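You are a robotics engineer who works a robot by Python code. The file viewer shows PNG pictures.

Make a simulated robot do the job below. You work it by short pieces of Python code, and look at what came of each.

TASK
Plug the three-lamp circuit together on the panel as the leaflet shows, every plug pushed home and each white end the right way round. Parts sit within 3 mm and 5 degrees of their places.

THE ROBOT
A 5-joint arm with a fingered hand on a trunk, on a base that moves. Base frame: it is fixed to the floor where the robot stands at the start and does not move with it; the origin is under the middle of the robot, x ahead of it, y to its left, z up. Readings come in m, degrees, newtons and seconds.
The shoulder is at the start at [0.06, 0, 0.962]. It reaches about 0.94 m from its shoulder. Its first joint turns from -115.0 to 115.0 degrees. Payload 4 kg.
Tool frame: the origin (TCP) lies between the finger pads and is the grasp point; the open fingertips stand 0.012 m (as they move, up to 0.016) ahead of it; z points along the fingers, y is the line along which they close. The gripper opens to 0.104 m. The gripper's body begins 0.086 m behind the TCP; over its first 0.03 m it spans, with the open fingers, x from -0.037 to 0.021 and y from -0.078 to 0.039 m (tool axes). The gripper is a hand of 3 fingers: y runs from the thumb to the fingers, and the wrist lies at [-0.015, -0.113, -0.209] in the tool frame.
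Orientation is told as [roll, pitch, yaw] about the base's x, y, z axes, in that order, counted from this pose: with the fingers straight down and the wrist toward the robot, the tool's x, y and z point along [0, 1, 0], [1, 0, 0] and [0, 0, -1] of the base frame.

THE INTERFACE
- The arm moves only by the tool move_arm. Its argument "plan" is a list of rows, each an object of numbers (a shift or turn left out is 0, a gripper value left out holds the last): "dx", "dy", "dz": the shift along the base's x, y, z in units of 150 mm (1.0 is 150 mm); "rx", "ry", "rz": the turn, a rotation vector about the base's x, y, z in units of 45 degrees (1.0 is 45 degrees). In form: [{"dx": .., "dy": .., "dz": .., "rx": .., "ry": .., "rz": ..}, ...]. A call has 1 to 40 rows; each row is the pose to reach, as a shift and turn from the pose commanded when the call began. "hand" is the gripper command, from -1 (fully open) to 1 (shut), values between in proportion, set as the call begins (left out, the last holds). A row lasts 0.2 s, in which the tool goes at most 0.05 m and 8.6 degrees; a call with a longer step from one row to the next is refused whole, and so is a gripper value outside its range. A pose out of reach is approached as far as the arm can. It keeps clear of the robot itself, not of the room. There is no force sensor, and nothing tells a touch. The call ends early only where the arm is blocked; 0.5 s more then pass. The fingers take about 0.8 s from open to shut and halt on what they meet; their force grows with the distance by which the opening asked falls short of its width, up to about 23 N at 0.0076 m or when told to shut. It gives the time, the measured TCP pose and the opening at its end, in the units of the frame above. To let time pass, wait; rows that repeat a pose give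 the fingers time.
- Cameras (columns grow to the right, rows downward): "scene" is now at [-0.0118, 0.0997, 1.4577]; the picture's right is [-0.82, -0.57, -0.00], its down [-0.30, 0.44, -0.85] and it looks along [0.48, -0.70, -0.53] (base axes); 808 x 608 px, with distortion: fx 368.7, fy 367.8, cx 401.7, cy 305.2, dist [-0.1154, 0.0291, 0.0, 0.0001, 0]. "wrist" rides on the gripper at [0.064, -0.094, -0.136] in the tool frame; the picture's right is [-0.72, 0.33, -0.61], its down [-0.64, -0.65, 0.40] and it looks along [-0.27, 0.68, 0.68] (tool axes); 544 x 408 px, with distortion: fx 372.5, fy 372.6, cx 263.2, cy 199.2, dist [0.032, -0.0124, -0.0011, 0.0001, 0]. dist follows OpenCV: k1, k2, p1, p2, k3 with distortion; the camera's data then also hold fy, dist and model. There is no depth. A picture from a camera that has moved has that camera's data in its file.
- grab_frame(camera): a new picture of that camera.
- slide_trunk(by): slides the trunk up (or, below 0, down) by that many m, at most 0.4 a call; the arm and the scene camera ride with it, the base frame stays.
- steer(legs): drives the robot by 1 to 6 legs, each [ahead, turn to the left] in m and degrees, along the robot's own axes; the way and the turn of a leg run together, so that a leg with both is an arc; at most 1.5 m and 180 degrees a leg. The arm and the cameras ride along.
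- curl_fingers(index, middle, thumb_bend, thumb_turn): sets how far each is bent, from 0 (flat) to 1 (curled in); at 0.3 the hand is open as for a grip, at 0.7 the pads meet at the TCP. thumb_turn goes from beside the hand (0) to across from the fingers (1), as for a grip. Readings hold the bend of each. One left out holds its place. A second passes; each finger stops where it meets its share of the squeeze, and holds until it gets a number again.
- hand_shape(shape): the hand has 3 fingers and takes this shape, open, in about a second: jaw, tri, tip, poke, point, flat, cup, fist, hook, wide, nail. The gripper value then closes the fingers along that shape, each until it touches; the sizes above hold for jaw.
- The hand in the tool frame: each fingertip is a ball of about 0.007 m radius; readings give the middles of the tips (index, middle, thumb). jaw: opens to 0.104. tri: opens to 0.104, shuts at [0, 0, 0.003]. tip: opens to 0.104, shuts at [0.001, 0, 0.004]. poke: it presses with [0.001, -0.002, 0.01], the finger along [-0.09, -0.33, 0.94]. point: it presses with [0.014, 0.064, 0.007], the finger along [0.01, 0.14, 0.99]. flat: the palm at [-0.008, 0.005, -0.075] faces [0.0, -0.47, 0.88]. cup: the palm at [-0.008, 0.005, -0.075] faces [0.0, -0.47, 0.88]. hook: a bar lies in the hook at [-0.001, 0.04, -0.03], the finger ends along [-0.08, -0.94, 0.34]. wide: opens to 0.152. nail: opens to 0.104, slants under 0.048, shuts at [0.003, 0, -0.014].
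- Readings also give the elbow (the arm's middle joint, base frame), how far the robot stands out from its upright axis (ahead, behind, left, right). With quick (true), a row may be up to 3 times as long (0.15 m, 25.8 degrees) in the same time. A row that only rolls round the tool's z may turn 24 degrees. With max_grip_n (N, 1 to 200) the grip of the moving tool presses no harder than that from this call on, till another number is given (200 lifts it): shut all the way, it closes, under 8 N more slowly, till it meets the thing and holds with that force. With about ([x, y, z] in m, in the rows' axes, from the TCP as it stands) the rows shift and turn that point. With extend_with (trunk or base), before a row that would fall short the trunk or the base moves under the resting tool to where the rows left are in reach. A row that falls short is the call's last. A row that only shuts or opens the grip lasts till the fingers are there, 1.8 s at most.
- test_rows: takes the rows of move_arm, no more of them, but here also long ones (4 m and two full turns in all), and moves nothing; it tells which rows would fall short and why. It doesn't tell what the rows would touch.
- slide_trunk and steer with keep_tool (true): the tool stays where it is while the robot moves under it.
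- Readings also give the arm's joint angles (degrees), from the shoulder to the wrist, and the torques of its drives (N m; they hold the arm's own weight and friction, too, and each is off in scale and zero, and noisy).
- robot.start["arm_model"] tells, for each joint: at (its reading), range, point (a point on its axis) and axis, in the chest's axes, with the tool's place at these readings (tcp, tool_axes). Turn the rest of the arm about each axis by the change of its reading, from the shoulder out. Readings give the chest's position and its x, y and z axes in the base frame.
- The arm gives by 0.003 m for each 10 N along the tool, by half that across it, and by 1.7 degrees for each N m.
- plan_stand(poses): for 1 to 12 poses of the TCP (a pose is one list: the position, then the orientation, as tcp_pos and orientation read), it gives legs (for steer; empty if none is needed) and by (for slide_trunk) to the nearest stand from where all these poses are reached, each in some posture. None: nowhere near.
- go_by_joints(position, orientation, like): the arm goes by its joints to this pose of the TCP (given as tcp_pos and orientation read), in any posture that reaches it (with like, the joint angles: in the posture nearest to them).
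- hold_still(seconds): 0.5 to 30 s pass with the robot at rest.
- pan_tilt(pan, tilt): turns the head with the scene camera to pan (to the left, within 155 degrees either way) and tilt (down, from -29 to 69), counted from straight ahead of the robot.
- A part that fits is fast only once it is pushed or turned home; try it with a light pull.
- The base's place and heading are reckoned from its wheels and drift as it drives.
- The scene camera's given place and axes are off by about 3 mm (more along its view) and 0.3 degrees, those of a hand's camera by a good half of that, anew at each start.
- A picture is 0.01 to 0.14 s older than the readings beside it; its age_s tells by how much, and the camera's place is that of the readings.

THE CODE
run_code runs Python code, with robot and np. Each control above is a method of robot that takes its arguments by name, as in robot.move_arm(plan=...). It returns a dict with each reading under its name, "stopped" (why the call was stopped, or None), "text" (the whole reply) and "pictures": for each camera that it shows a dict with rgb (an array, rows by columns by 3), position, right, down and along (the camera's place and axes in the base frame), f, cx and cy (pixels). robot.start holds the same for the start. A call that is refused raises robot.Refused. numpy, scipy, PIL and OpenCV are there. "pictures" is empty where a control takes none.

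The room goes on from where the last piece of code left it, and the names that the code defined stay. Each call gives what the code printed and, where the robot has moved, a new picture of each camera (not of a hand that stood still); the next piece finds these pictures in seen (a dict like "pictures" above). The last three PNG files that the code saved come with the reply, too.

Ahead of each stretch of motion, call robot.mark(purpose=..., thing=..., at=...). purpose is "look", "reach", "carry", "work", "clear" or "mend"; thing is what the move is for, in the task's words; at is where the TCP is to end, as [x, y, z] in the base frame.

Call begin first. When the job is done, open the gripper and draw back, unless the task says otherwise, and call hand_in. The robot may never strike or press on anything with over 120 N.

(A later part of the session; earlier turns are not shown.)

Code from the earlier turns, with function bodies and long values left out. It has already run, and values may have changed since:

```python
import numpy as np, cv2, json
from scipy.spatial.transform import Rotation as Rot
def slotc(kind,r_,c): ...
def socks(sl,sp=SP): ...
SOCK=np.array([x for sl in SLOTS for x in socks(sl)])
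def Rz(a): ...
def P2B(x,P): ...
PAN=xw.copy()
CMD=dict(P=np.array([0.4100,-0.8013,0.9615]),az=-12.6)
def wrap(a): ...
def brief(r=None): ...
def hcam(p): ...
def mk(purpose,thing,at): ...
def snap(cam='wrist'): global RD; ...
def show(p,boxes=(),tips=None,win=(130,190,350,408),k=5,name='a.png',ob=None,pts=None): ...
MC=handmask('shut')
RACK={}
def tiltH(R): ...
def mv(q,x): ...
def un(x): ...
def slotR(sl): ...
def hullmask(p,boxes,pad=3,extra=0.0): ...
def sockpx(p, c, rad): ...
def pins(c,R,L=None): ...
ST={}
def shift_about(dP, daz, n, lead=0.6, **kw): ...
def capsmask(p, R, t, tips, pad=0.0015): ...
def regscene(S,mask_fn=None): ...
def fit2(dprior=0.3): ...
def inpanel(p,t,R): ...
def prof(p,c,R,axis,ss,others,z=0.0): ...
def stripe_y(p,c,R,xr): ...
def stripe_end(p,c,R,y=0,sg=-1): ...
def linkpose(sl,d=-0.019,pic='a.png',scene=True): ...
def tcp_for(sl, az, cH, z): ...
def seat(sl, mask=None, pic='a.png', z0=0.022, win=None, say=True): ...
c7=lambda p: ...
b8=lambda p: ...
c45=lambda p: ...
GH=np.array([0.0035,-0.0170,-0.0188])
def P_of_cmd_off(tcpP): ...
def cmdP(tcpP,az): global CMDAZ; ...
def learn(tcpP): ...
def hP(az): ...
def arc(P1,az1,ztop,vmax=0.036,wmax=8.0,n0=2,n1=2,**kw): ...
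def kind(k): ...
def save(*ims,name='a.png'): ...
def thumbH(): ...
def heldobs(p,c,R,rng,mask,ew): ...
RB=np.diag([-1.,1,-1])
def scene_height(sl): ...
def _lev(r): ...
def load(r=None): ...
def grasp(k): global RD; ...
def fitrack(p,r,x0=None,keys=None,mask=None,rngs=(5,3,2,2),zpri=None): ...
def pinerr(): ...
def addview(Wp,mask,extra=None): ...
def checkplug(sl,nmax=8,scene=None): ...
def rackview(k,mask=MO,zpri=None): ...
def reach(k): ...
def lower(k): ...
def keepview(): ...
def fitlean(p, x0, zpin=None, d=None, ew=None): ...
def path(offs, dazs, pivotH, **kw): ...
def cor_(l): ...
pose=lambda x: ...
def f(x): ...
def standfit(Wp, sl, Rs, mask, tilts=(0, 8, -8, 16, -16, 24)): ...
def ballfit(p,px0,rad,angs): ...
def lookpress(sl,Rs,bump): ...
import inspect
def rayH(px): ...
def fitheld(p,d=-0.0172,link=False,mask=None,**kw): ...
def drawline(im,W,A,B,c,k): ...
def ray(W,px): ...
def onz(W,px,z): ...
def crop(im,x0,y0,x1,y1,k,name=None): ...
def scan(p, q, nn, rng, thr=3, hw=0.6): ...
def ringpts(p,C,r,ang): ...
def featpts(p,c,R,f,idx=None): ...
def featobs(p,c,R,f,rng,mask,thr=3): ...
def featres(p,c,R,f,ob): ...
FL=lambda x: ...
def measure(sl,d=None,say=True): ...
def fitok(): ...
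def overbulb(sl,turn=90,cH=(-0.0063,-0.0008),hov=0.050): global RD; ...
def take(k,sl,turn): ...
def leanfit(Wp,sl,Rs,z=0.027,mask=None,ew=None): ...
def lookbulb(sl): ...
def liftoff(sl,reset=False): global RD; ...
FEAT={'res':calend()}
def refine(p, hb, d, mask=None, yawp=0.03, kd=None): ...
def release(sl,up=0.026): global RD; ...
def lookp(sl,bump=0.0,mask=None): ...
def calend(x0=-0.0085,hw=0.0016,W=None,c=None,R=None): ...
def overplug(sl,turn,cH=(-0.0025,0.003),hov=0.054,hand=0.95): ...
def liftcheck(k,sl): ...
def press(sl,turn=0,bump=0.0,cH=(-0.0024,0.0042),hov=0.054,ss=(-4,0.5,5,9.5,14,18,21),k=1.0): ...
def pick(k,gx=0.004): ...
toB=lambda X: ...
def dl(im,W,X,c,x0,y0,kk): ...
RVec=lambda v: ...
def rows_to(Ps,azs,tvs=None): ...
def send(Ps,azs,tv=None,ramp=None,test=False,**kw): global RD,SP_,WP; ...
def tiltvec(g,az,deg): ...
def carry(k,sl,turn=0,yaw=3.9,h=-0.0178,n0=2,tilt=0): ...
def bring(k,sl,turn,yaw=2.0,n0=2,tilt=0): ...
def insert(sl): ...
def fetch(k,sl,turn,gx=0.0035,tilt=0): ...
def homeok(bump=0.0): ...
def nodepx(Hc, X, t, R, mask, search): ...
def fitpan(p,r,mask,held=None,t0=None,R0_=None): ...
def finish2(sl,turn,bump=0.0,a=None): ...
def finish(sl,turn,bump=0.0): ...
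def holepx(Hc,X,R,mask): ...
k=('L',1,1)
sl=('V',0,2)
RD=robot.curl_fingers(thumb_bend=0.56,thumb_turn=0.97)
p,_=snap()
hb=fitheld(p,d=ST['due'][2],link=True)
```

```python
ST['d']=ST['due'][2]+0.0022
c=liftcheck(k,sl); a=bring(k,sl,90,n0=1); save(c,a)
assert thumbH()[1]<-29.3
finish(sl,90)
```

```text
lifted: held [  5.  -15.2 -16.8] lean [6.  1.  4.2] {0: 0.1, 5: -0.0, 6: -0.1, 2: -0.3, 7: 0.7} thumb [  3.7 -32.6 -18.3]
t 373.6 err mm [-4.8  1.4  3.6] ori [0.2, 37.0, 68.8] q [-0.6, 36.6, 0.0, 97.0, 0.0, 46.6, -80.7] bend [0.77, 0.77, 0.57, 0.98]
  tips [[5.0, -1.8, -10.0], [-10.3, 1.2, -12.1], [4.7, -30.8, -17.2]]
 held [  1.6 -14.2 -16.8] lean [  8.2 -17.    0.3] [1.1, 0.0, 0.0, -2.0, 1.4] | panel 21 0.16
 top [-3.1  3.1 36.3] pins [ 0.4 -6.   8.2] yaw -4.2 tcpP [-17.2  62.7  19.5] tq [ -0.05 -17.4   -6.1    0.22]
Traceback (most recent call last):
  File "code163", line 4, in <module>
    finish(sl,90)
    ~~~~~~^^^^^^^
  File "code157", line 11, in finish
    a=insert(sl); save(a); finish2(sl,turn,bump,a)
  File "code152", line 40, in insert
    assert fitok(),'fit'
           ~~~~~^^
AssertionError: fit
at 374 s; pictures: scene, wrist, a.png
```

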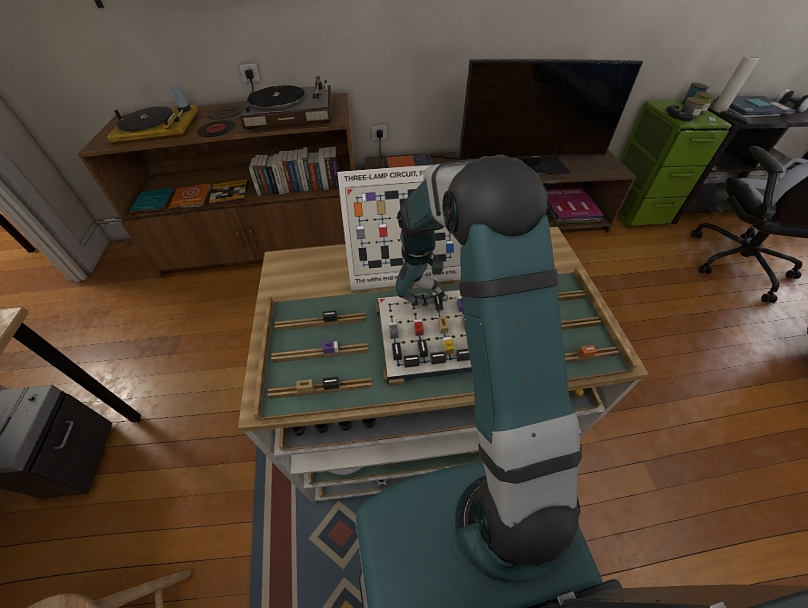

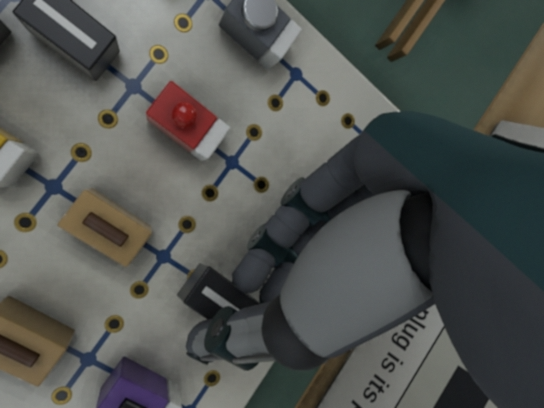

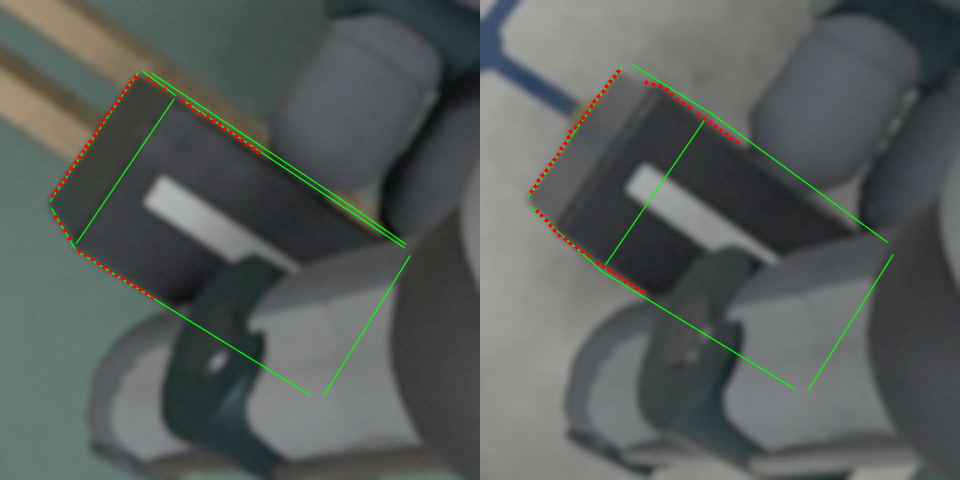

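```python
p,_=snap(); FEAT['link']=-0.0121; ims=[]
for d in (-0.0168,-0.0150,-0.0135):
    c0=np.array([0.0052,-0.0143,d]); R0_=RB@Rz(2)@Rot.from_euler('xy',[-9,-1],degrees=True).as_matrix()
    h=refine(p,(c0,R0_),d,kd='link'); h=refine(p,h,d,kd='link'); print(d,(h[0]*1000).round(1),tiltH(h[1]),h[2]['per'],(pins(*h[:2]).mean(0)*1000).round(1))
    ims.append(show(hcam(p),[h[:2]],win=(168,252,258,342),k=6,name=None,ob=h[2]['ob']))
save(*ims)
```

```text
-0.0168 [  5.7 -14.4 -16.8] [8.7 2.5 2.1] {0: 0.0, 5: 0.0, 6: -0.1, 2: -1.7, 'w': (7, 0.04)} [  4.4 -18.9  12.5]
-0.015 [  5.1 -14.8 -15. ] [8.8 2.2 2.1] {0: 0.0, 5: 0.0, 6: -0.1, 2: -1.3, 7: 1.6, 'w': (7, 0.06)} [  4.  -19.3  14.3]
-0.0135 [  4.7 -15.1 -13.5] [8.7 2.  2.2] {0: 0.0, 5: 0.0, 6: -0.1, 2: -0.9, 7: 1.3, 'w': (7, 0.06)} [  3.7 -19.6  15.8]
at 374 s; pictures: a.png
```

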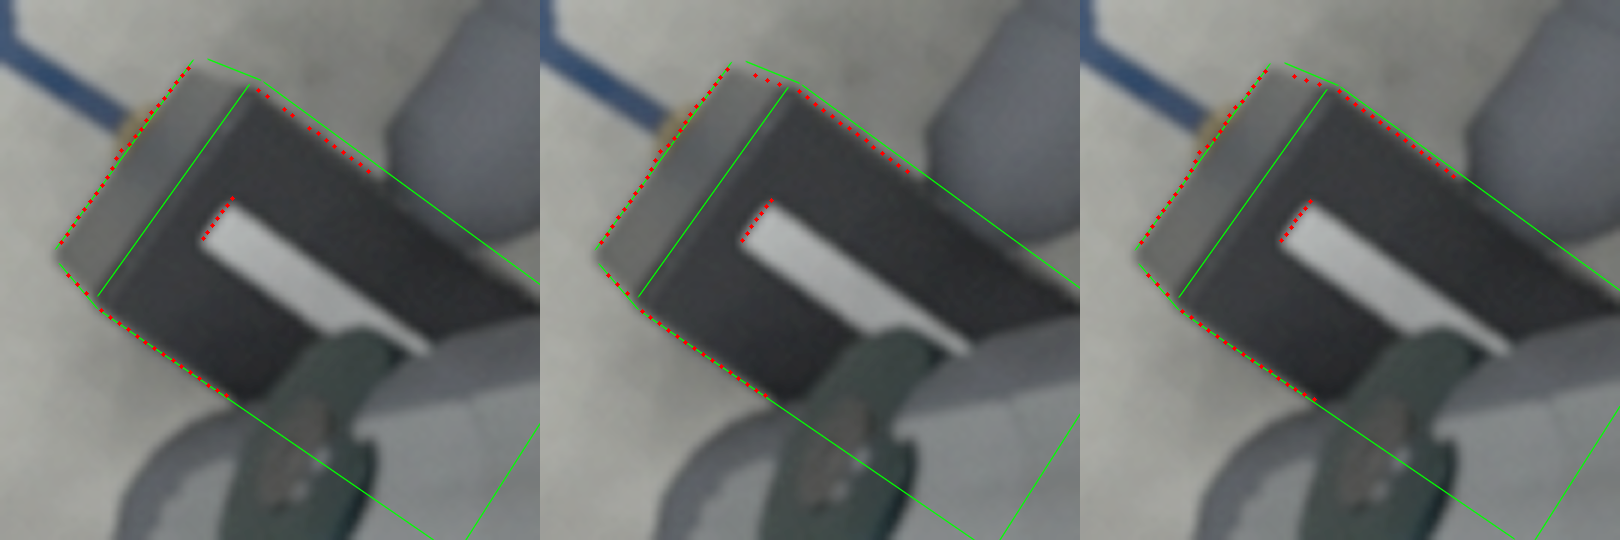

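```python
def bestfit(p,d,kd,prev=None):
    cs=[]
    for h0 in [fitheld(p,d=d,link=kd=='link')]+([prev] if prev is not None else []):
        try: h=refine(p,h0,d,kd=kd)
        except Exception as e: continue
        per=h[2]['per']; cs.append((sum(abs(per.get(j,1)) for j in (0,5,6))+(1 if h[2]['nw']<3 else per['w'][1])+0.05*abs(tiltH(h[1])[1]),len(cs),h))
    return min(cs)[2]
def measure(sl,d=None,say=True):
    d=ST['d'] if d is None else d
    p,_=snap(); hb=bestfit(p,d,ST['kind'],ST['hb'])
    t,R,i=fitpan(p,RD,MC,hb[:2])
    cP=R.T@(hb[0]-t); RP=R.T@hb[1]; pn=pins(cP,RP); sk=np.array(socks(sl))
    if (pn[1]-pn[0])@(sk[1]-sk[0])<0: sk=sk[::-1]
    e=pn-sk; a=pn[1]-pn[0]; b=sk[1]-sk[0]; yaw=wrap(np.degrees(np.arctan2(a[1],a[0])-np.arctan2(b[1],b[0])))
    ST.update(p=p,hb=hb,t=t,R=R,cP=cP,RP=RP,e=e,yaw=yaw,sl=sl,top=cP-slotc(*sl),tcpP=R.T@(-t),pinfo=i)
    if say:
        print(' held',(hb[0]*1000).round(1),'lean',tiltH(hb[1]),list(hb[2]['per'].values()),'| panel',i['n'],i['rms'])
        print(' top',(ST['top']*1000).round(1),'pins',(e.mean(0)*1000).round(1),'yaw',round(yaw,1),'tcpP',(ST['tcpP']*1000).round(1),'tq',np.array(RD['joint torques'])[[0,1,3,5]])
    ST['img']=show(hcam(p),[hb[:2]],win=(165,245,285,365),k=4,name=None,ob=hb[2]['ob'],pts=SOCK[i['ok']]@R.T+t)
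    return ST['img']
ST['d']=-0.0153; ST['hb']=h
save(measure(sl)); finish(sl,90)
```

```text
held [  5.2 -14.7 -15.3] lean [8.7 2.3 2.2] [0.0, 0.0, -0.1, -1.4, 1.6, (7, 0.05)] | panel 21 0.17
 top [-2.9 -0.6 34.8] pins [1.6 0.1 5.5] yaw -2.3 tcpP [-17.2  62.7  19.5] tq [ -0.05 -17.4   -6.1    0.22]
 held [  4.7 -16.3 -17.1] lean [3.5 0.8 2.1] [-0.0, 0.0, -0.1, -0.2, 0.5, (7, 0.04)] | panel 19 0.19
 top [-2.3 -0.6 27. ] pins [-0.4 -0.3 -2.6] yaw 0.1 tcpP [-18.4  61.6   9.9] tq [  1.01 -14.25  -4.48   0.27]
 load [1. 3.]
 stands: top [-0.6 -0.4 27. ] lean,play [-0.8  0.1 -0.2 -0.4] res 0.1 89 tcpP [-18.5  62.5  34.4]
t 379.5 err mm [-2.7  0.8 10.2] ori [-0.6, 37.0, 72.4] q [1.0, 34.0, 0.0, 100.1, 0.0, 45.5, -86.4] bend [0.72, 0.72, 0.69, 1.0]
  tips [[6.5, 0.6, 2.8], [-11.0, 2.0, 1.3], [-0.1, -9.9, -3.2]]
 lean,play [-1.4 -0.3 -0.1 -0.1] top [-0.7 -0.3 19.8] tips [[-1.3, -9.3, 25.7], [-2.6, 8.2, 27.4], [9.2, -2.8, 31.8]] tcpP [-0.7 54.1 28.6] tq [-0.37 -4.65  1.35  0.5 ] [ 3. 20.]
home: True
at 379 s; pictures: scene, wrist, a.png
```

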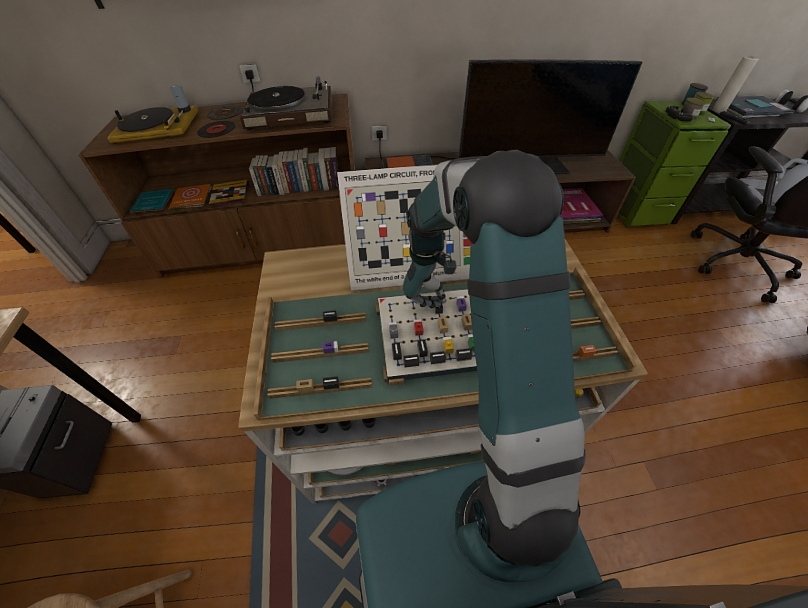

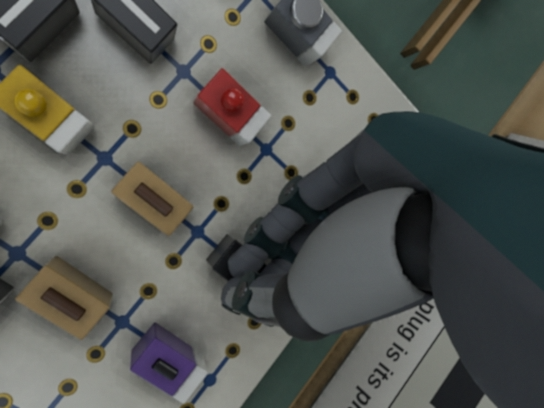

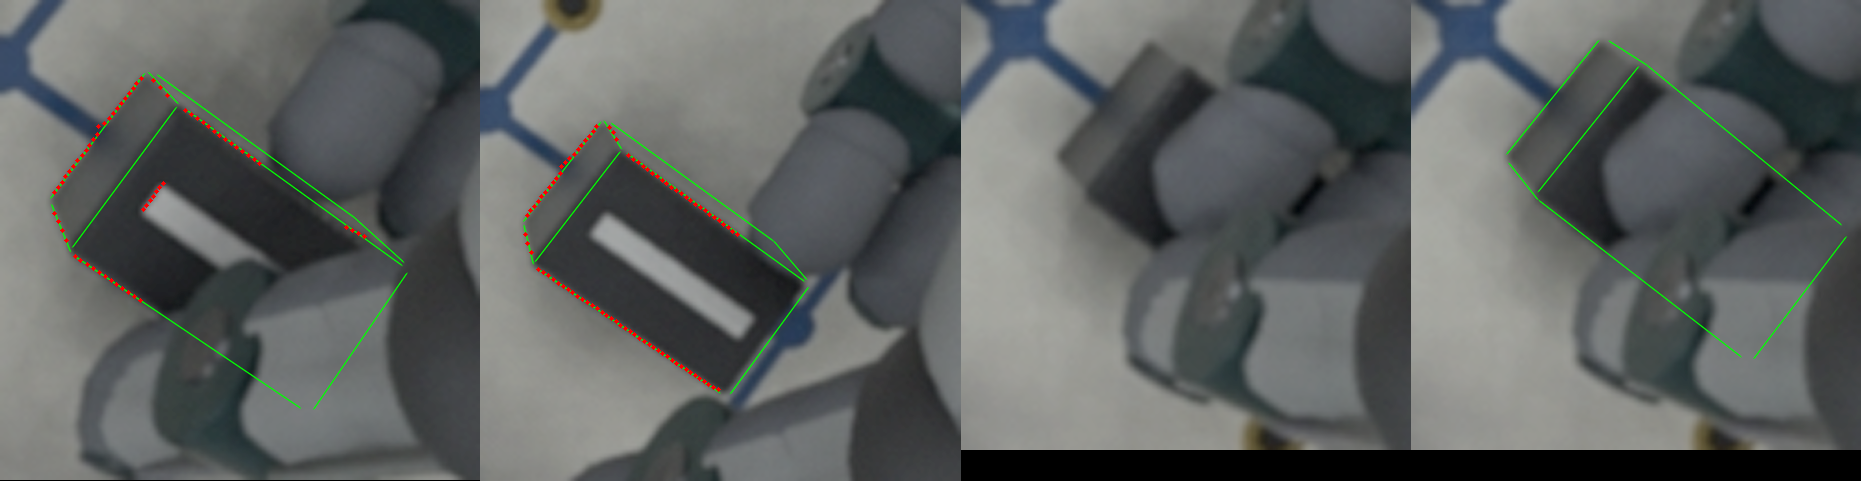

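```python
exec(inspect.getsource(pick).replace("RD['bend'][2]>0.38","RD['bend'][2]>0.33").replace("-34.0<thumbH()","-34.4<thumbH()"))
liftoff(sl)
k=('L',2,1); sl=('V',0,1)
fetch(k,sl,90,gx=0.004); print(ST['pinfo']['x'].round(1),ST['pinfo']['nn'])
finish(sl,90,0.0015)
```

```text
res
t 385.3 err mm [-5.4  2.2  1.8] ori [-0.2, 37.3, -20.2] q [-32.7, 30.3, 0.0, 107.4, 0.0, 42.7, 40.1] bend [0.78, 0.77, 0.48, 1.0]
  tips [[4.7, -2.7, -12.9], [-10.0, 1.6, -11.6], [4.4, -37.9, -25.3]]
 rack fit [ 1.4 -0.1  0.9  0. ] 218 0 0.23 | plug [  4.1 -18.3  17.2] own shift [ 0.1 -0.1] lean [-0.3 -0.2  3.3] 82 0.18
t 386.7 err mm [-3.7  1.   1.1] ori [-0.2, 37.3, -20.1] q [-32.7, 34.5, 0.0, 107.6, 0.0, 38.2, 40.1] bend [0.78, 0.77, 0.55, 0.97]
  tips [[4.7, -2.7, -12.9], [-10.0, 1.6, -11.6], [5.7, -34.1, -21.2]]
 rack fit [-0.   0.9  2.2  0. ] 243 0 0.21 | due [  3.1 -18.7 -18.4] seen [  2.8 -18.6 -18.4] lean [-0.3 -1.   3.1] load [-0. -2.]
t 387.7 err mm [-3.9  1.1  1.1] ori [-0.2, 37.3, -20.1] q [-32.7, 34.5, 0.0, 107.6, 0.0, 38.2, 40.1] bend [0.78, 0.77, 0.55, 0.99]
  tips [[4.7, -1.7, -12.8], [-10.0, 1.6, -11.6], [0.8, -32.1, -20.3]]
 in rack: held [  1.4 -16.8 -18.4] lean [ 3.5 -0.8  6.8] [-0.0, -0.0, 0.0, -0.2, -1.1, 0.2]
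t 391.7 err mm [-3.4  0.4  1.8] ori [0.0, 37.0, 70.4] q [-7.0, 37.2, 0.0, 96.0, 0.0, 46.8, -76.1] bend [0.78, 0.77, 0.55, 0.98]
  tips [[4.7, -1.7, -12.8], [-10.0, 1.6, -11.6], [2.1, -32.2, -20.6]]
 held [  3.1 -16.1 -16.2] lean [9.8 0.7 4.5] [-0.2, 0.0, -0.3, -0.3, 1.2, (7, 0.05)] | panel 14 0.18
 top [-1.3 -0.5 35.1] pins [ 3.8 -0.3  5.8] yaw 1.7 tcpP [-74.2  60.4  18.9] tq [  0.3  -17.14  -6.12   0.26]
[ 0.   2.   0.9 -0.1 -0.1  0.1] 4
 held [  3.1 -16.1 -16.2] lean [9.8 0.5 4.4] [-0.1, 0.1, -0.3, -0.3, 0.5, (7, 0.03)] | panel 13 0.13
 top [-5.6 -0.7 32.2] pins [-0.5 -0.8  2.9] yaw 0.0 tcpP [-78.4  60.6  16. ] tq [  0.62 -16.59  -6.31   0.36]
 held [  2.3 -17.1 -17.1] lean [2.2 0.4 4.6] [-0.2, 0.0, -0.0, 0.4, -0.4, (7, 0.07)] | panel 13 0.17
 top [-1.1  0.2 27. ] pins [ 0.1  0.4 -2.7] yaw 0.1 tcpP [-75.   60.9   9.9] tq [  0.51 -15.84  -5.18   0.17]
 load [1. 1.]
 stands: top [-0.4  0.3 27. ] lean,play [-1.1  0.1  0.1  0.3] res 0.27 92 tcpP [-77.3  62.   34.2]
t 398.6 err mm [-1.4  2.5 10.5] ori [-1.0, 36.9, 72.5] q [-5.5, 34.5, 0.0, 98.9, 0.0, 45.9, -80.3] bend [0.72, 0.72, 0.69, 1.0]
  tips [[5.2, 0.3, 1.8], [-10.9, 1.9, 2.5], [0.3, -9.9, -3.7]]
 lean,play [-0.5 -0.9 -0.  -0.2] top [-0.3 -0.7 20. ] tips [[-1.3, -7.9, 28.5], [-2.9, 8.2, 28.0], [8.8, -3.1, 34.0]] tcpP [-58.1  54.3  30.4] tq [-0.83 -3.7   1.9   0.82] [ 5. 21.]
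home: True
at 399 s; pictures: scene, wrist, a.png
```

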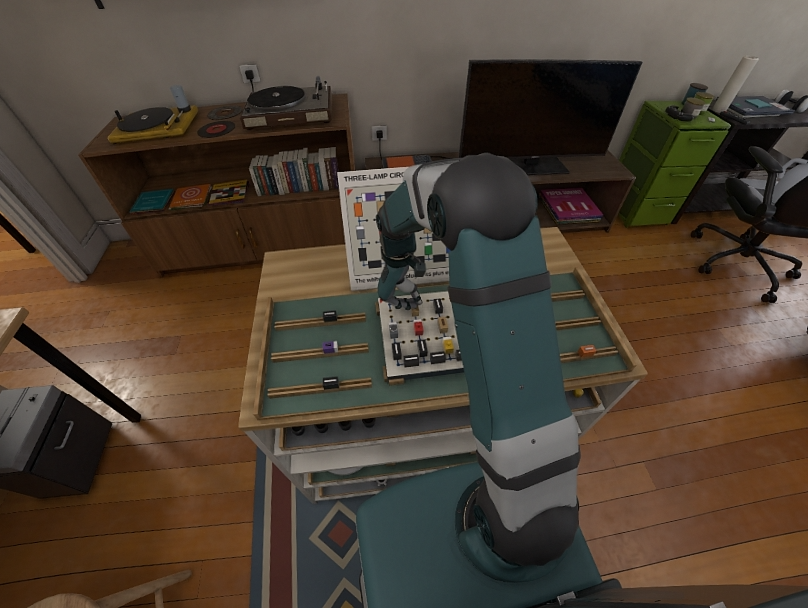

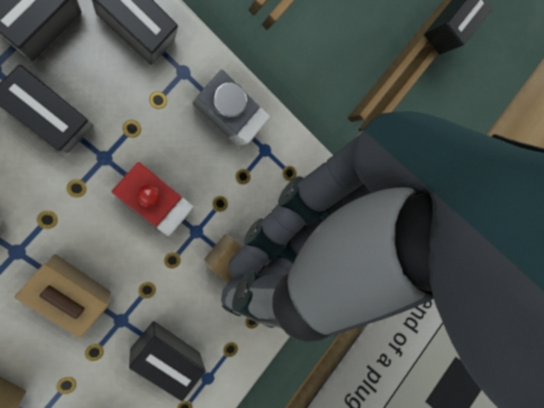

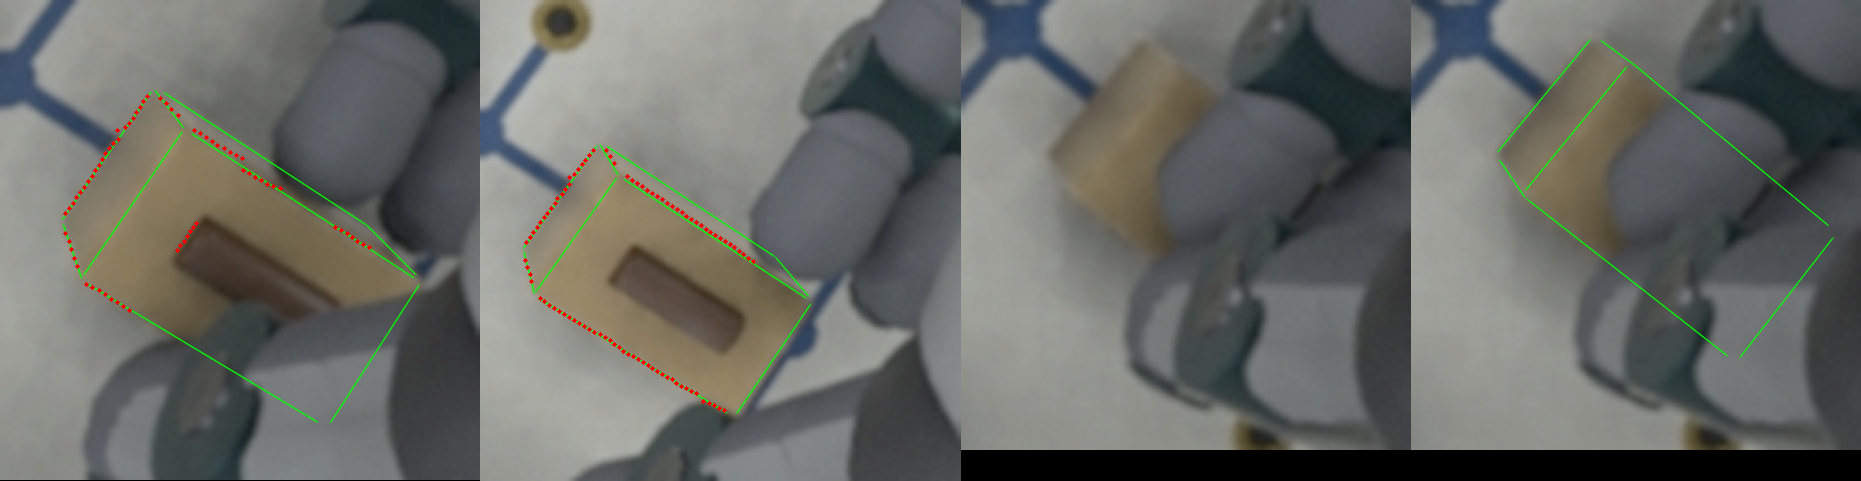

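```python
liftoff(sl)
k=('L',0,2); sl=('H',0,2)
fetch(k,sl,0); print(ST['pinfo']['x'].round(1),ST['pinfo']['nn'])
finish(sl,0)
```

```text
link
t 404.3 err mm [-3.1  0.7  1.8] ori [-0.2, 37.3, -20.2] q [-18.0, 49.0, 0.0, 72.9, 0.0, 58.4, 25.5] bend [0.78, 0.77, 0.5, 0.98]
  tips [[4.8, -1.6, -12.6], [-10.2, 1.0, -11.6], [4.4, -37.2, -24.2]]
 rack fit [ 0.7  1.2  1.3 -0. ] 107 0 0.29 | plug [  3.6 -18.8  18. ] own shift [0.  0.1] lean [-0.3 -0.2  3.2] 86 0.21
t 405.8 err mm [-3.8  1.1  2.1] ori [-0.2, 37.2, -20.1] q [-18.2, 52.0, 0.0, 74.0, 0.0, 54.3, 25.6] bend [0.78, 0.77, 0.55, 0.97]
  tips [[4.8, -1.6, -12.6], [-10.2, 1.0, -11.6], [4.6, -35.2, -22.1]]
 rack fit [-0.3 -0.4  1.4  0. ] 85 0 0.27 | due [  2.4 -17.4 -18.6] seen [  2.3 -17.5 -18.6] lean [-1.4 -0.9  3.6] load [ 0. -2.]
t 406.8 err mm [-3.8  1.   2.6] ori [-0.2, 37.2, -20.1] q [-18.2, 51.9, 0.0, 74.0, 0.0, 54.3, 25.6] bend [0.78, 0.77, 0.54, 0.98]
  tips [[4.8, -1.6, -12.6], [-10.2, 1.0, -11.6], [2.7, -33.5, -20.5]]
 in rack: held [  2.3 -17.1 -18.6] lean [-1.1 -0.9  4.4] [-0.1, -0.0, -0.0, -0.1, -0.8]
 lifted: held [  2.8 -15.9 -16.4] lean [ 1.8 -0.2  4. ] {0: 0.0, 5: -0.0, 6: 0.0, 2: 0.5, 7: -0.8} thumb [  2.6 -31.1 -17.9]
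t 410.9 err mm [-5.2  1.3  0.6] ori [0.0, 37.2, -21.1] q [10.1, 44.7, 0.0, 82.5, 0.0, 53.0, -1.6] bend [0.77, 0.77, 0.55, 0.98]
  tips [[4.8, -1.7, -11.7], [-10.2, 1.0, -11.6], [3.5, -31.4, -18.8]]
 held [  3.3 -15.3 -16.4] lean [4.2 0.4 3.6] [0.0, 0.1, -0.1, -0.7, 0.8, (7, 0.1)] | panel 11 0.14
 top [-1.6  0.9 34.4] pins [-1.5 -1.3  4.8] yaw -0.7 tcpP [ 31.4 101.4  17.9] tq [  0.08 -18.3   -6.03   0.12]
[ 0.2 -0.6  1.5 -0.1  0.   0.1] 3
 held [  2.7 -16.8 -16.2] lean [ 3.8 -0.5  3.5] [-0.1, 0.0, -0.0, 0.5, -0.3, (7, 0.05)] | panel 7 0.17
 top [ 0.3  2.  27. ] pins [ 0.1  0.1 -2.7] yaw 0.1 tcpP [ 32.5 104.1  10.8] tq [  1.14 -16.24  -4.98   0.38]
 load [1. 3.]
 stands: top [ 0.6 -0.6 27. ] lean,play [ 0.9  1.2 -0.  -0.2] res 0.22 94 tcpP [ 32.  105.6  35.7]
t 416.7 err mm [-2.4  1.4 11.4] ori [-0.1, 36.5, -17.3] q [9.6, 40.9, 0.0, 87.5, 0.0, 51.1, -5.0] bend [0.72, 0.72, 0.69, 1.0]
  tips [[4.6, 1.1, 4.3], [-11.6, 1.0, 2.4], [0.2, -9.8, -4.1]]
 lean,play [-0.1 -0.4 -0.1  0.3] top [-0.3  0.4 19.7] tips [[-6.0, -0.5, 24.7], [10.2, -0.7, 26.7], [-1.7, -11.5, 33.1]] tcpP [27.  83.8 29.1] tq [-0.07 -7.3  -0.29 -0.6 ] [ 1. 19.]
home: True
at 417 s; pictures: scene, wrist, a.png
```

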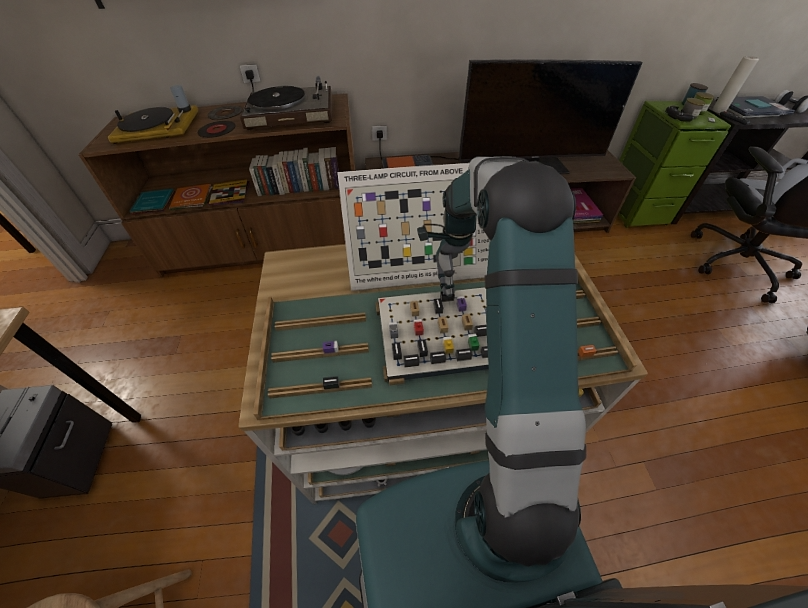

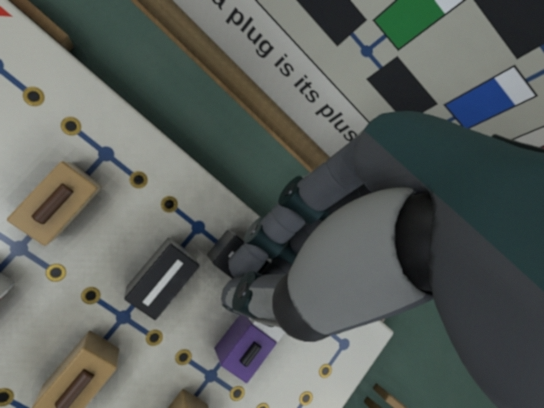

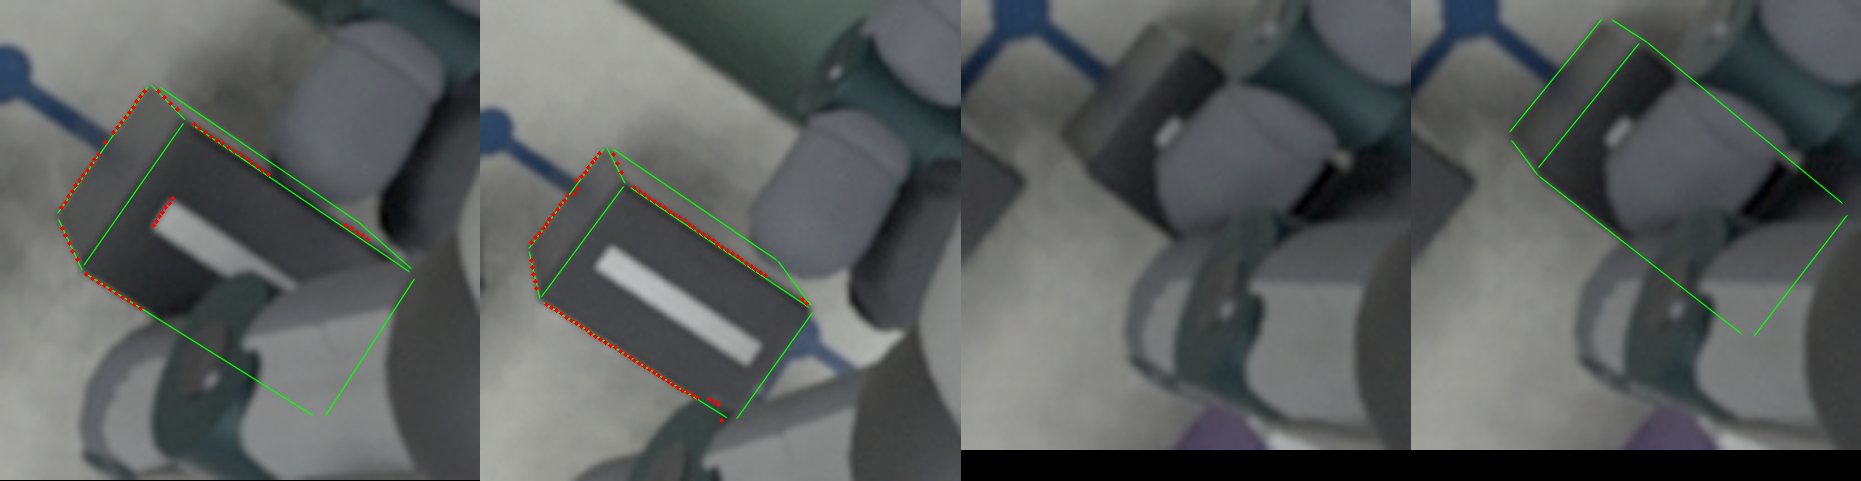

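```python
liftoff(sl)
k=('L',1,2); sl=('H',0,0)
c=pick(k,0.0045); c=liftcheck(k,sl); a=bring(k,sl,180,n0=1,tilt=4); save(c,a); print(ST['pinfo']['x'].round(1),ST['pinfo']['nn'])
```

```text
diode
t 421.7 err mm [-3.   1.4  2.2] ori [-0.1, 37.0, -20.0] q [-21.8, 36.5, 0.0, 96.2, 0.0, 47.2, 29.2] bend [0.78, 0.77, 0.48, 1.0]
  tips [[4.4, -1.6, -13.8], [-10.1, 1.3, -10.8], [4.3, -37.6, -24.9]]
 rack fit [ 1.3  1.2 -0.4 -0. ] 109 0 0.19 | plug [  4.4 -19.2  15.9] own shift [-0.  -0.1] lean [ 0.  -0.1  3.2] 89 0.12
t 423.2 err mm [-2.3  2.7  1.6] ori [0.0, 36.9, -20.0] q [-22.0, 39.9, 0.0, 97.1, 0.0, 43.0, 29.4] bend [0.78, 0.77, 0.55, 0.96]
  tips [[4.4, -1.6, -13.8], [-10.1, 1.3, -10.8], [6.9, -33.8, -22.1]]
 rack fit [1.7 0.1 0.5 0. ] 87 0 0.19 | due [  3.5 -18.  -18.7] seen [  3.1 -17.8 -18.7] lean [-1.8 -1.7  3.9] load [ 0. -2.]
t 424.5 err mm [-2.2  2.5  2.1] ori [0.0, 36.9, -20.0] q [-22.0, 39.8, 0.0, 97.0, 0.0, 43.1, 29.4] bend [0.78, 0.77, 0.55, 0.98]
  tips [[4.7, -1.3, -13.5], [-10.1, 1.3, -10.8], [2.9, -33.2, -20.0]]
 in rack: held [  2.8 -17.1 -18.7] lean [-1.  -1.5  6. ] [0.1, 0.0, -0.1, -0.9, 0.5, 0.6]
 lifted: held [  4.1 -17.4 -16.5] lean [-11.1  -4.8  11.7] {5: 0.0, 6: -0.0, 2: -0.1, 7: -0.3, 'w': (0, None)} thumb [  4.  -30.  -17.6]
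Traceback (most recent call last):
  File "code168", line 3, in <module>
    c=pick(k,0.0045); c=liftcheck(k,sl); a=bring(k,sl,180,n0=1,tilt=4); save(c,a); print(ST['pinfo']['x'].round(1),ST['pinfo']['nn'])
                        ~~~~~~~~~^^^^^^
  File "code142", line 8, in liftcheck
    assert abs(tl[0])<9 and abs(tl[1])<6 and all(abs(per.get(j,9))<.7 for j in (0,5,6)) and thumbH()[1]<-29.5 and abs(hb[0][0]-ST['hb'][0][0])<0.002,'lift'
           ^^^^^^^^^^^^^^^^^^^^^^^^^^^^^^^^^^^^^^^^^^^^^^^^^^^^^^^^^^^^^^^^^^^^^^^^^^^^^^^^^^^^^^^^^^^^^^^^^^^^^^^^^^^^^^^^^^^^^^^^^^^^^^^^^^^^^^^^^
AssertionError: lift
at 425 s; pictures: scene, wrist, a.png
```

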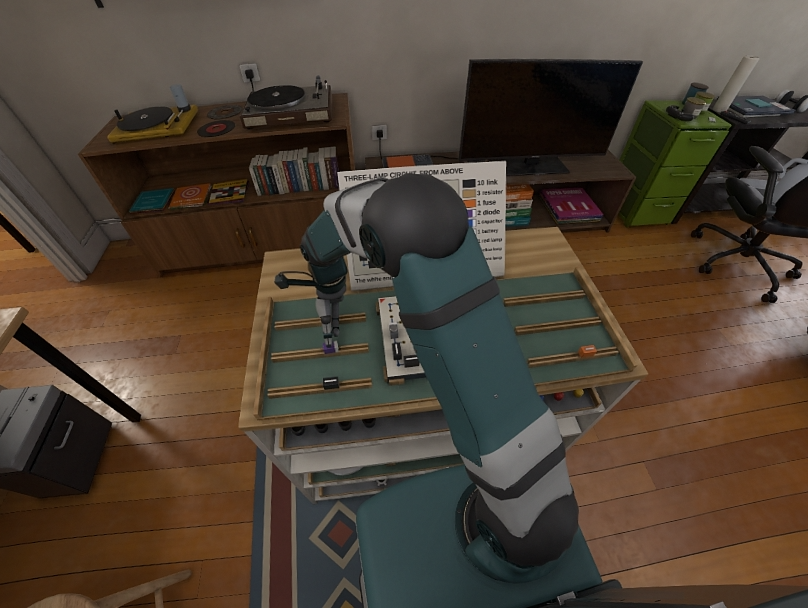

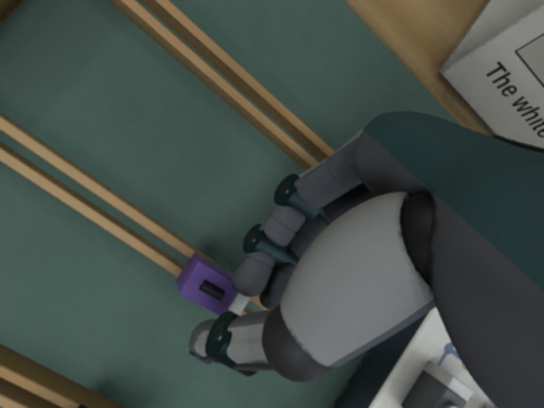

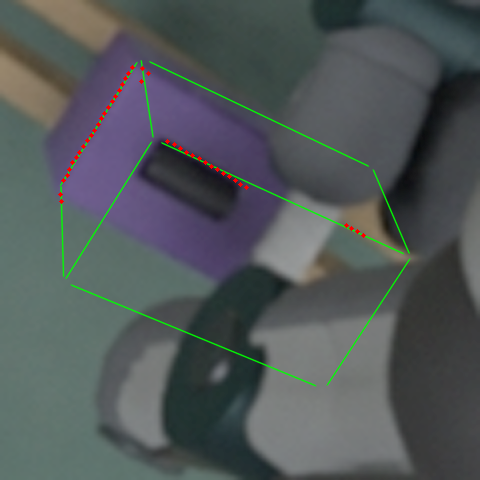

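```python
mk('mend','diode in its rack: the grip slipped, grip anew',P2B(PAN,RACK[k]-hP(CMD['az'])@GH))
RD=robot.curl_fingers(thumb_bend=0.44,thumb_turn=0.97); brief()
p,t,R,i,b=rackview(k); print(i['x'].round(1),(b[0]*1000).round(1),(b[2]['x'][:2]*1000).round(1),tiltH(b[1]),b[2]['med'])
save(show(hcam(p),[b[:2]],win=(150,180,375,408),k=3.5,name=None))
```

```text
t 426.4 err mm [-5.1 -0.6  2.5] ori [0.0, 36.9, -20.0] q [-21.9, 37.1, 0.0, 97.2, 0.0, 45.7, 29.3] bend [0.78, 0.77, 0.54, 0.97]
  tips [[4.7, -1.3, -13.5], [-10.1, 1.3, -10.8], [4.1, -35.4, -21.0]]
[-1.3  0.8 -0.3  0.3] [  4.4 -15.9   5.5] [-0.  -0.2] [0.1 0.  7.2] 0.13
at 426 s; pictures: scene, wrist, a.png
```

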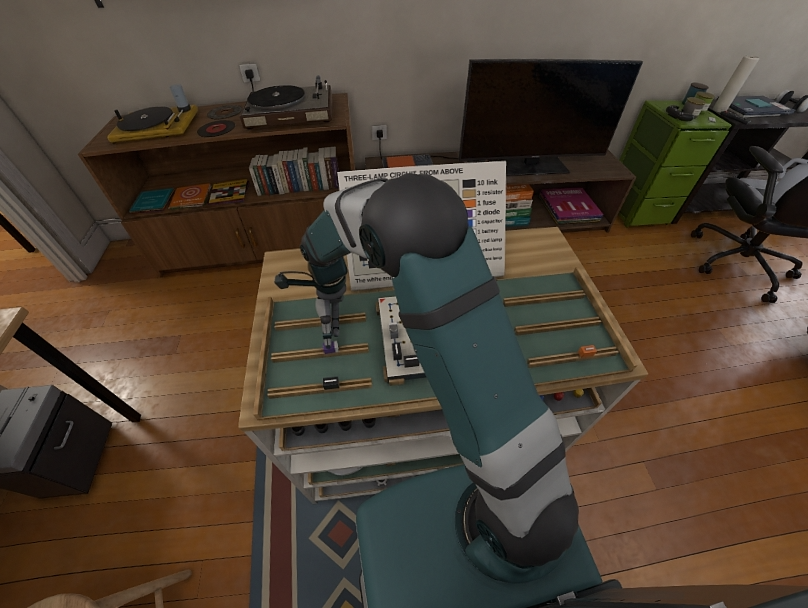

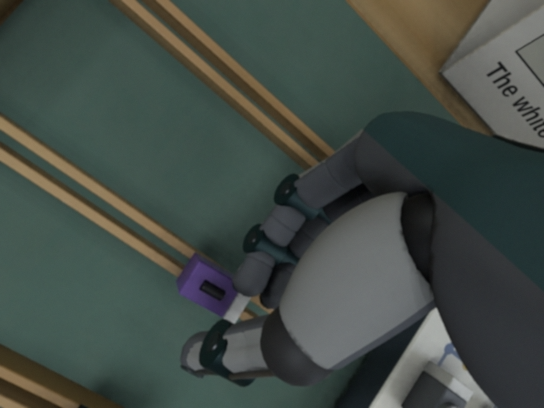

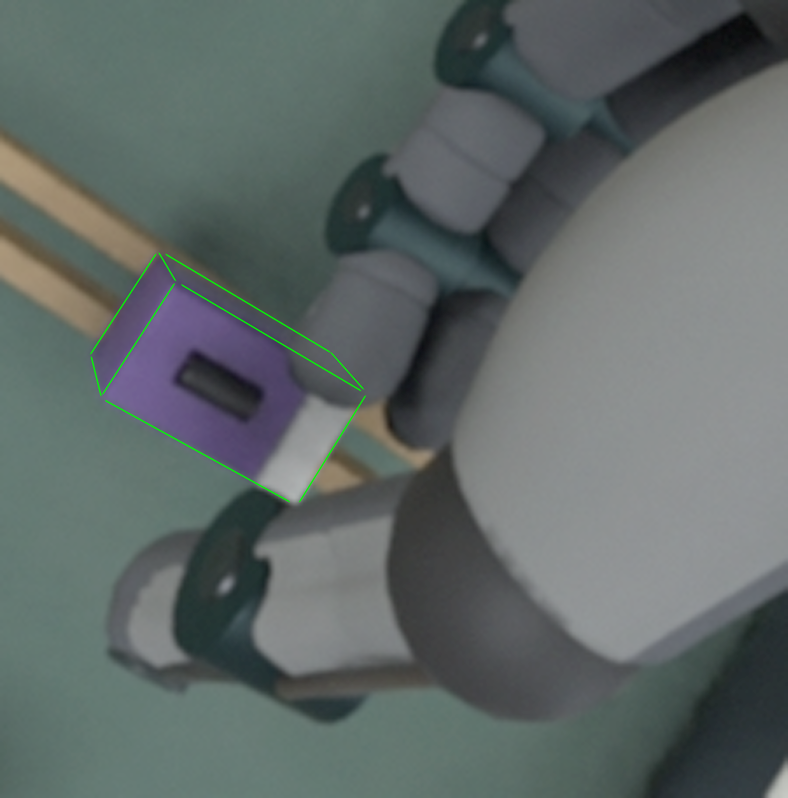

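```python
exec(inspect.getsource(lower).replace("def lower(k):","def lower(k,daz0=None):").replace("daz=daz if abs(daz)>1 else 0.0","daz=(daz if abs(daz)>1 else 0.0) if daz0 is None else daz0"))
GH[0]=0.0045; GH[1]=-0.0172; GH[2]=-0.0203
b=lower(k,-1.5); save(b)
assert abs(ST['due'][2]+0.0203)<0.0016 and -0.0195<ST['due'][1]<-0.0163
c=grasp(k); save(b,c)
```

```text
t 427.9 err mm [-3.   1.6  0.2] ori [0.0, 37.1, -21.3] q [-21.8, 40.0, 0.0, 97.2, 0.0, 42.7, 30.4] bend [0.78, 0.77, 0.49, 0.97]
  tips [[4.7, -1.3, -13.5], [-10.1, 1.3, -10.8], [3.8, -37.2, -22.8]]
 rack fit [0.7 0.8 1.9 0.3] 86 0 0.4 | due [  3.8 -18.4 -20.4] seen [  3.4 -17.5 -20.4] lean [-0.6 -1.4  8.7] load [ 0. -2.]
t 428.9 err mm [-4.7  2.1  1.6] ori [0.0, 37.1, -21.3] q [-21.8, 40.0, 0.0, 97.2, 0.0, 42.8, 30.4] bend [0.78, 0.77, 0.55, 0.98]
  tips [[4.3, -1.7, -12.8], [-10.3, 0.1, -10.6], [3.2, -34.3, -19.8]]
 in rack: held [  3.7 -16.9 -20.4] lean [-0.2 -1.6  8.6] [0.0, -0.0, -0.1, -0.6, 0.1, 0.7]
at 429 s; pictures: scene, wrist, a.png
```

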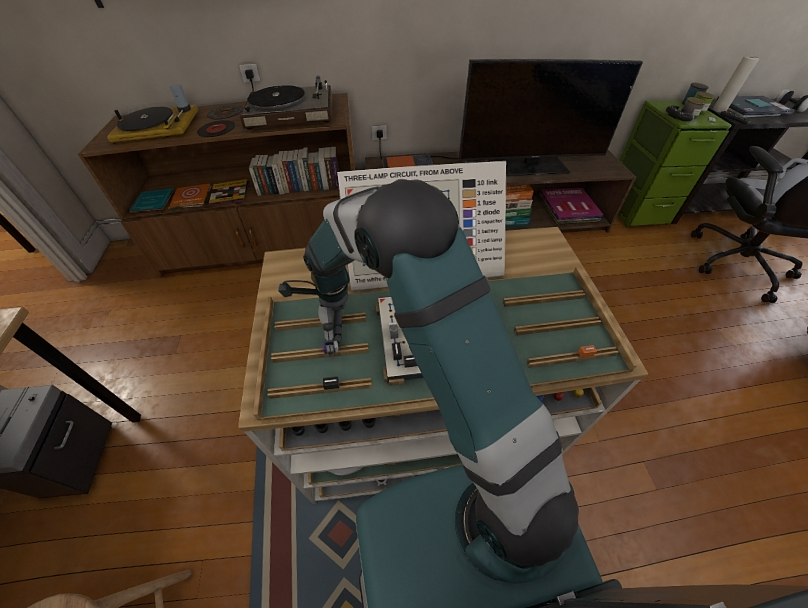

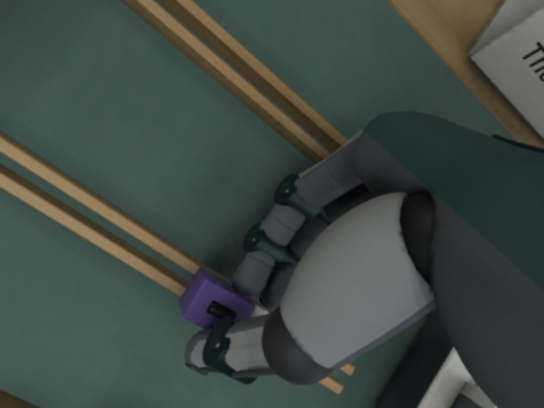

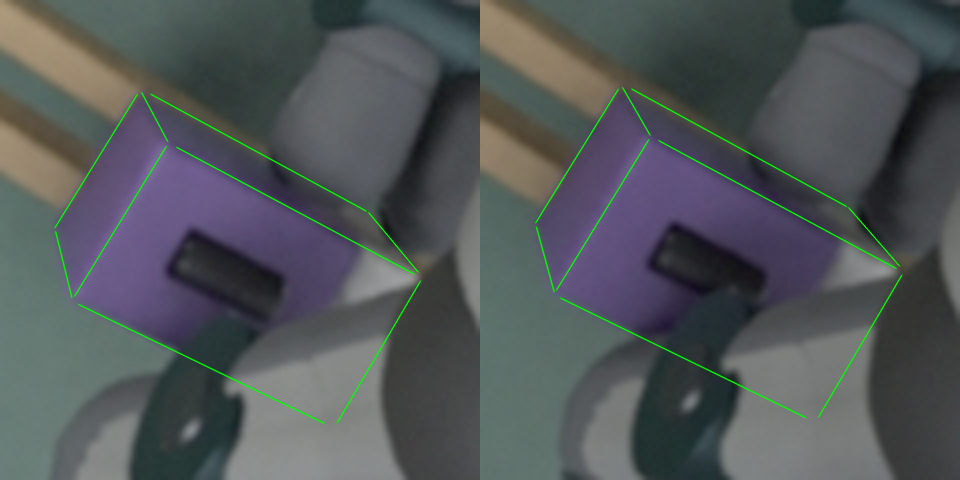

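```python
ST['d']=ST['due'][2]+0.0022
c=liftcheck(k,sl); a=bring(k,sl,180,n0=1,tilt=4); save(c,a); print(ST['pinfo']['x'].round(1),ST['pinfo']['nn'])
```

```text
lifted: held [  4.1 -15.7 -18.2] lean [6.3 1.5 6.2] {0: -0.1, 5: 0.0, 6: -0.0, 2: 0.3, 7: 0.0, 'w': (7, 0.1)} thumb [  4.2 -31.8 -19.1]
 test: every row is in reach
fingertips at the last pose, as now bent (base frame): [[0.658, -0.527, 0.853], [0.662, -0.513, 0.852], [0.687, -0.539, 0.858]]
t 435.8 err mm [-4.2  0.4  1.7] ori [1.4, 33.4, 157.7] q [-8.0, 33.8, 0.0, 102.2, 0.0, 47.8, -161.4] bend [0.77, 0.77, 0.55, 0.98]
  tips [[5.6, -1.9, -11.1], [-10.4, 1.6, -11.2], [3.4, -31.3, -18.5]]
 held [  4.6 -14.9 -18.2] lean [9.4 2.2 5.9] [-0.0, 0.0, -0.1, -1.1, (7, 0.06)] | panel 15 0.23
 top [ 1.4 -0.2 35.3] pins [1.2 3.  5.8] yaw -0.5 tcpP [-90.   70.   17.9] tq [  0.28 -16.77  -5.72   0.32]
[-2.1  2.2  1.2 -0.3  0.1  0.1] 4
at 436 s; pictures: scene, wrist, a.png
```

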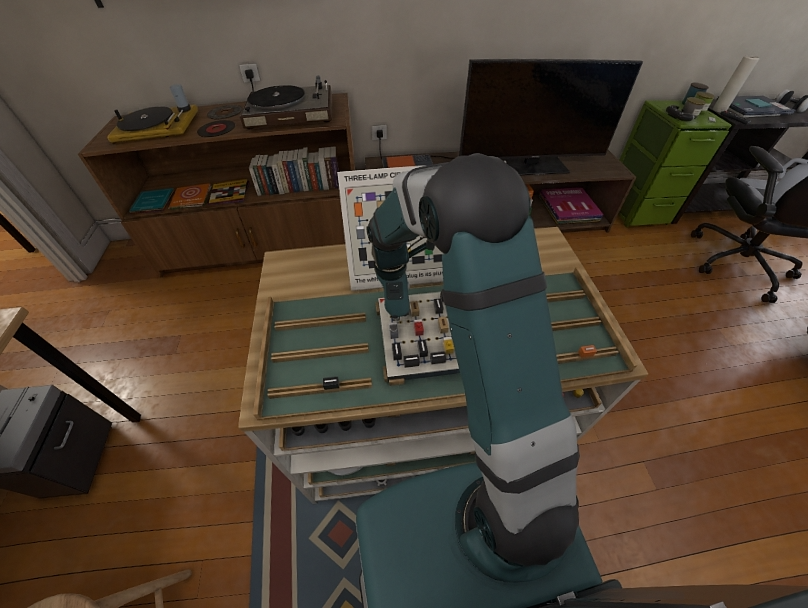

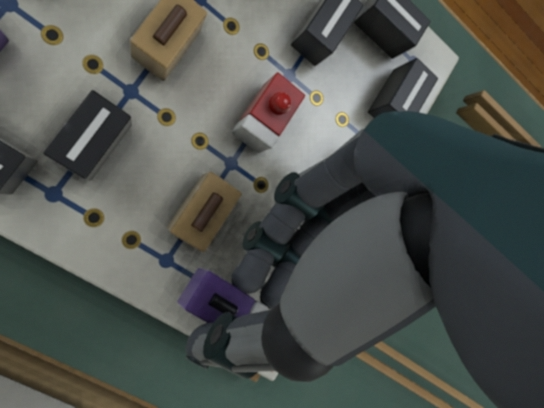

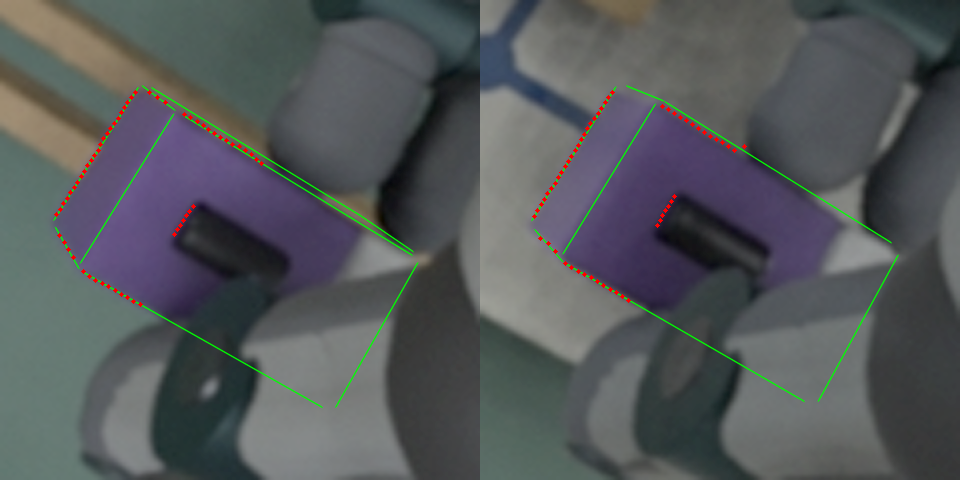

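```python
ST['d']=-0.0170; measure(sl)
finish(sl,179,0.001)
```

```text
held [  4.2 -15.2 -17. ] lean [9.5 1.9 5.8] [-0.0, 0.0, -0.2, -0.7, 0.4, (7, 0.09)] | panel 15 0.25
 top [ 1.1  0.  34.1] pins [1.  3.3 4.6] yaw -0.6 tcpP [-90.   70.   17.9] tq [  0.28 -16.77  -5.72   0.32]
Traceback (most recent call last):
  File "code172", line 2, in <module>
    finish(sl,179,0.001)
    ~~~~~~^^^^^^^^^^^^^^
  File "code157", line 11, in finish
    a=insert(sl); save(a); finish2(sl,turn,bump,a)
  File "code152", line 40, in insert
    assert fitok(),'fit'
           ~~~~~^^
AssertionError: fit
at 436 s; pictures: none, as the robot has not moved
```

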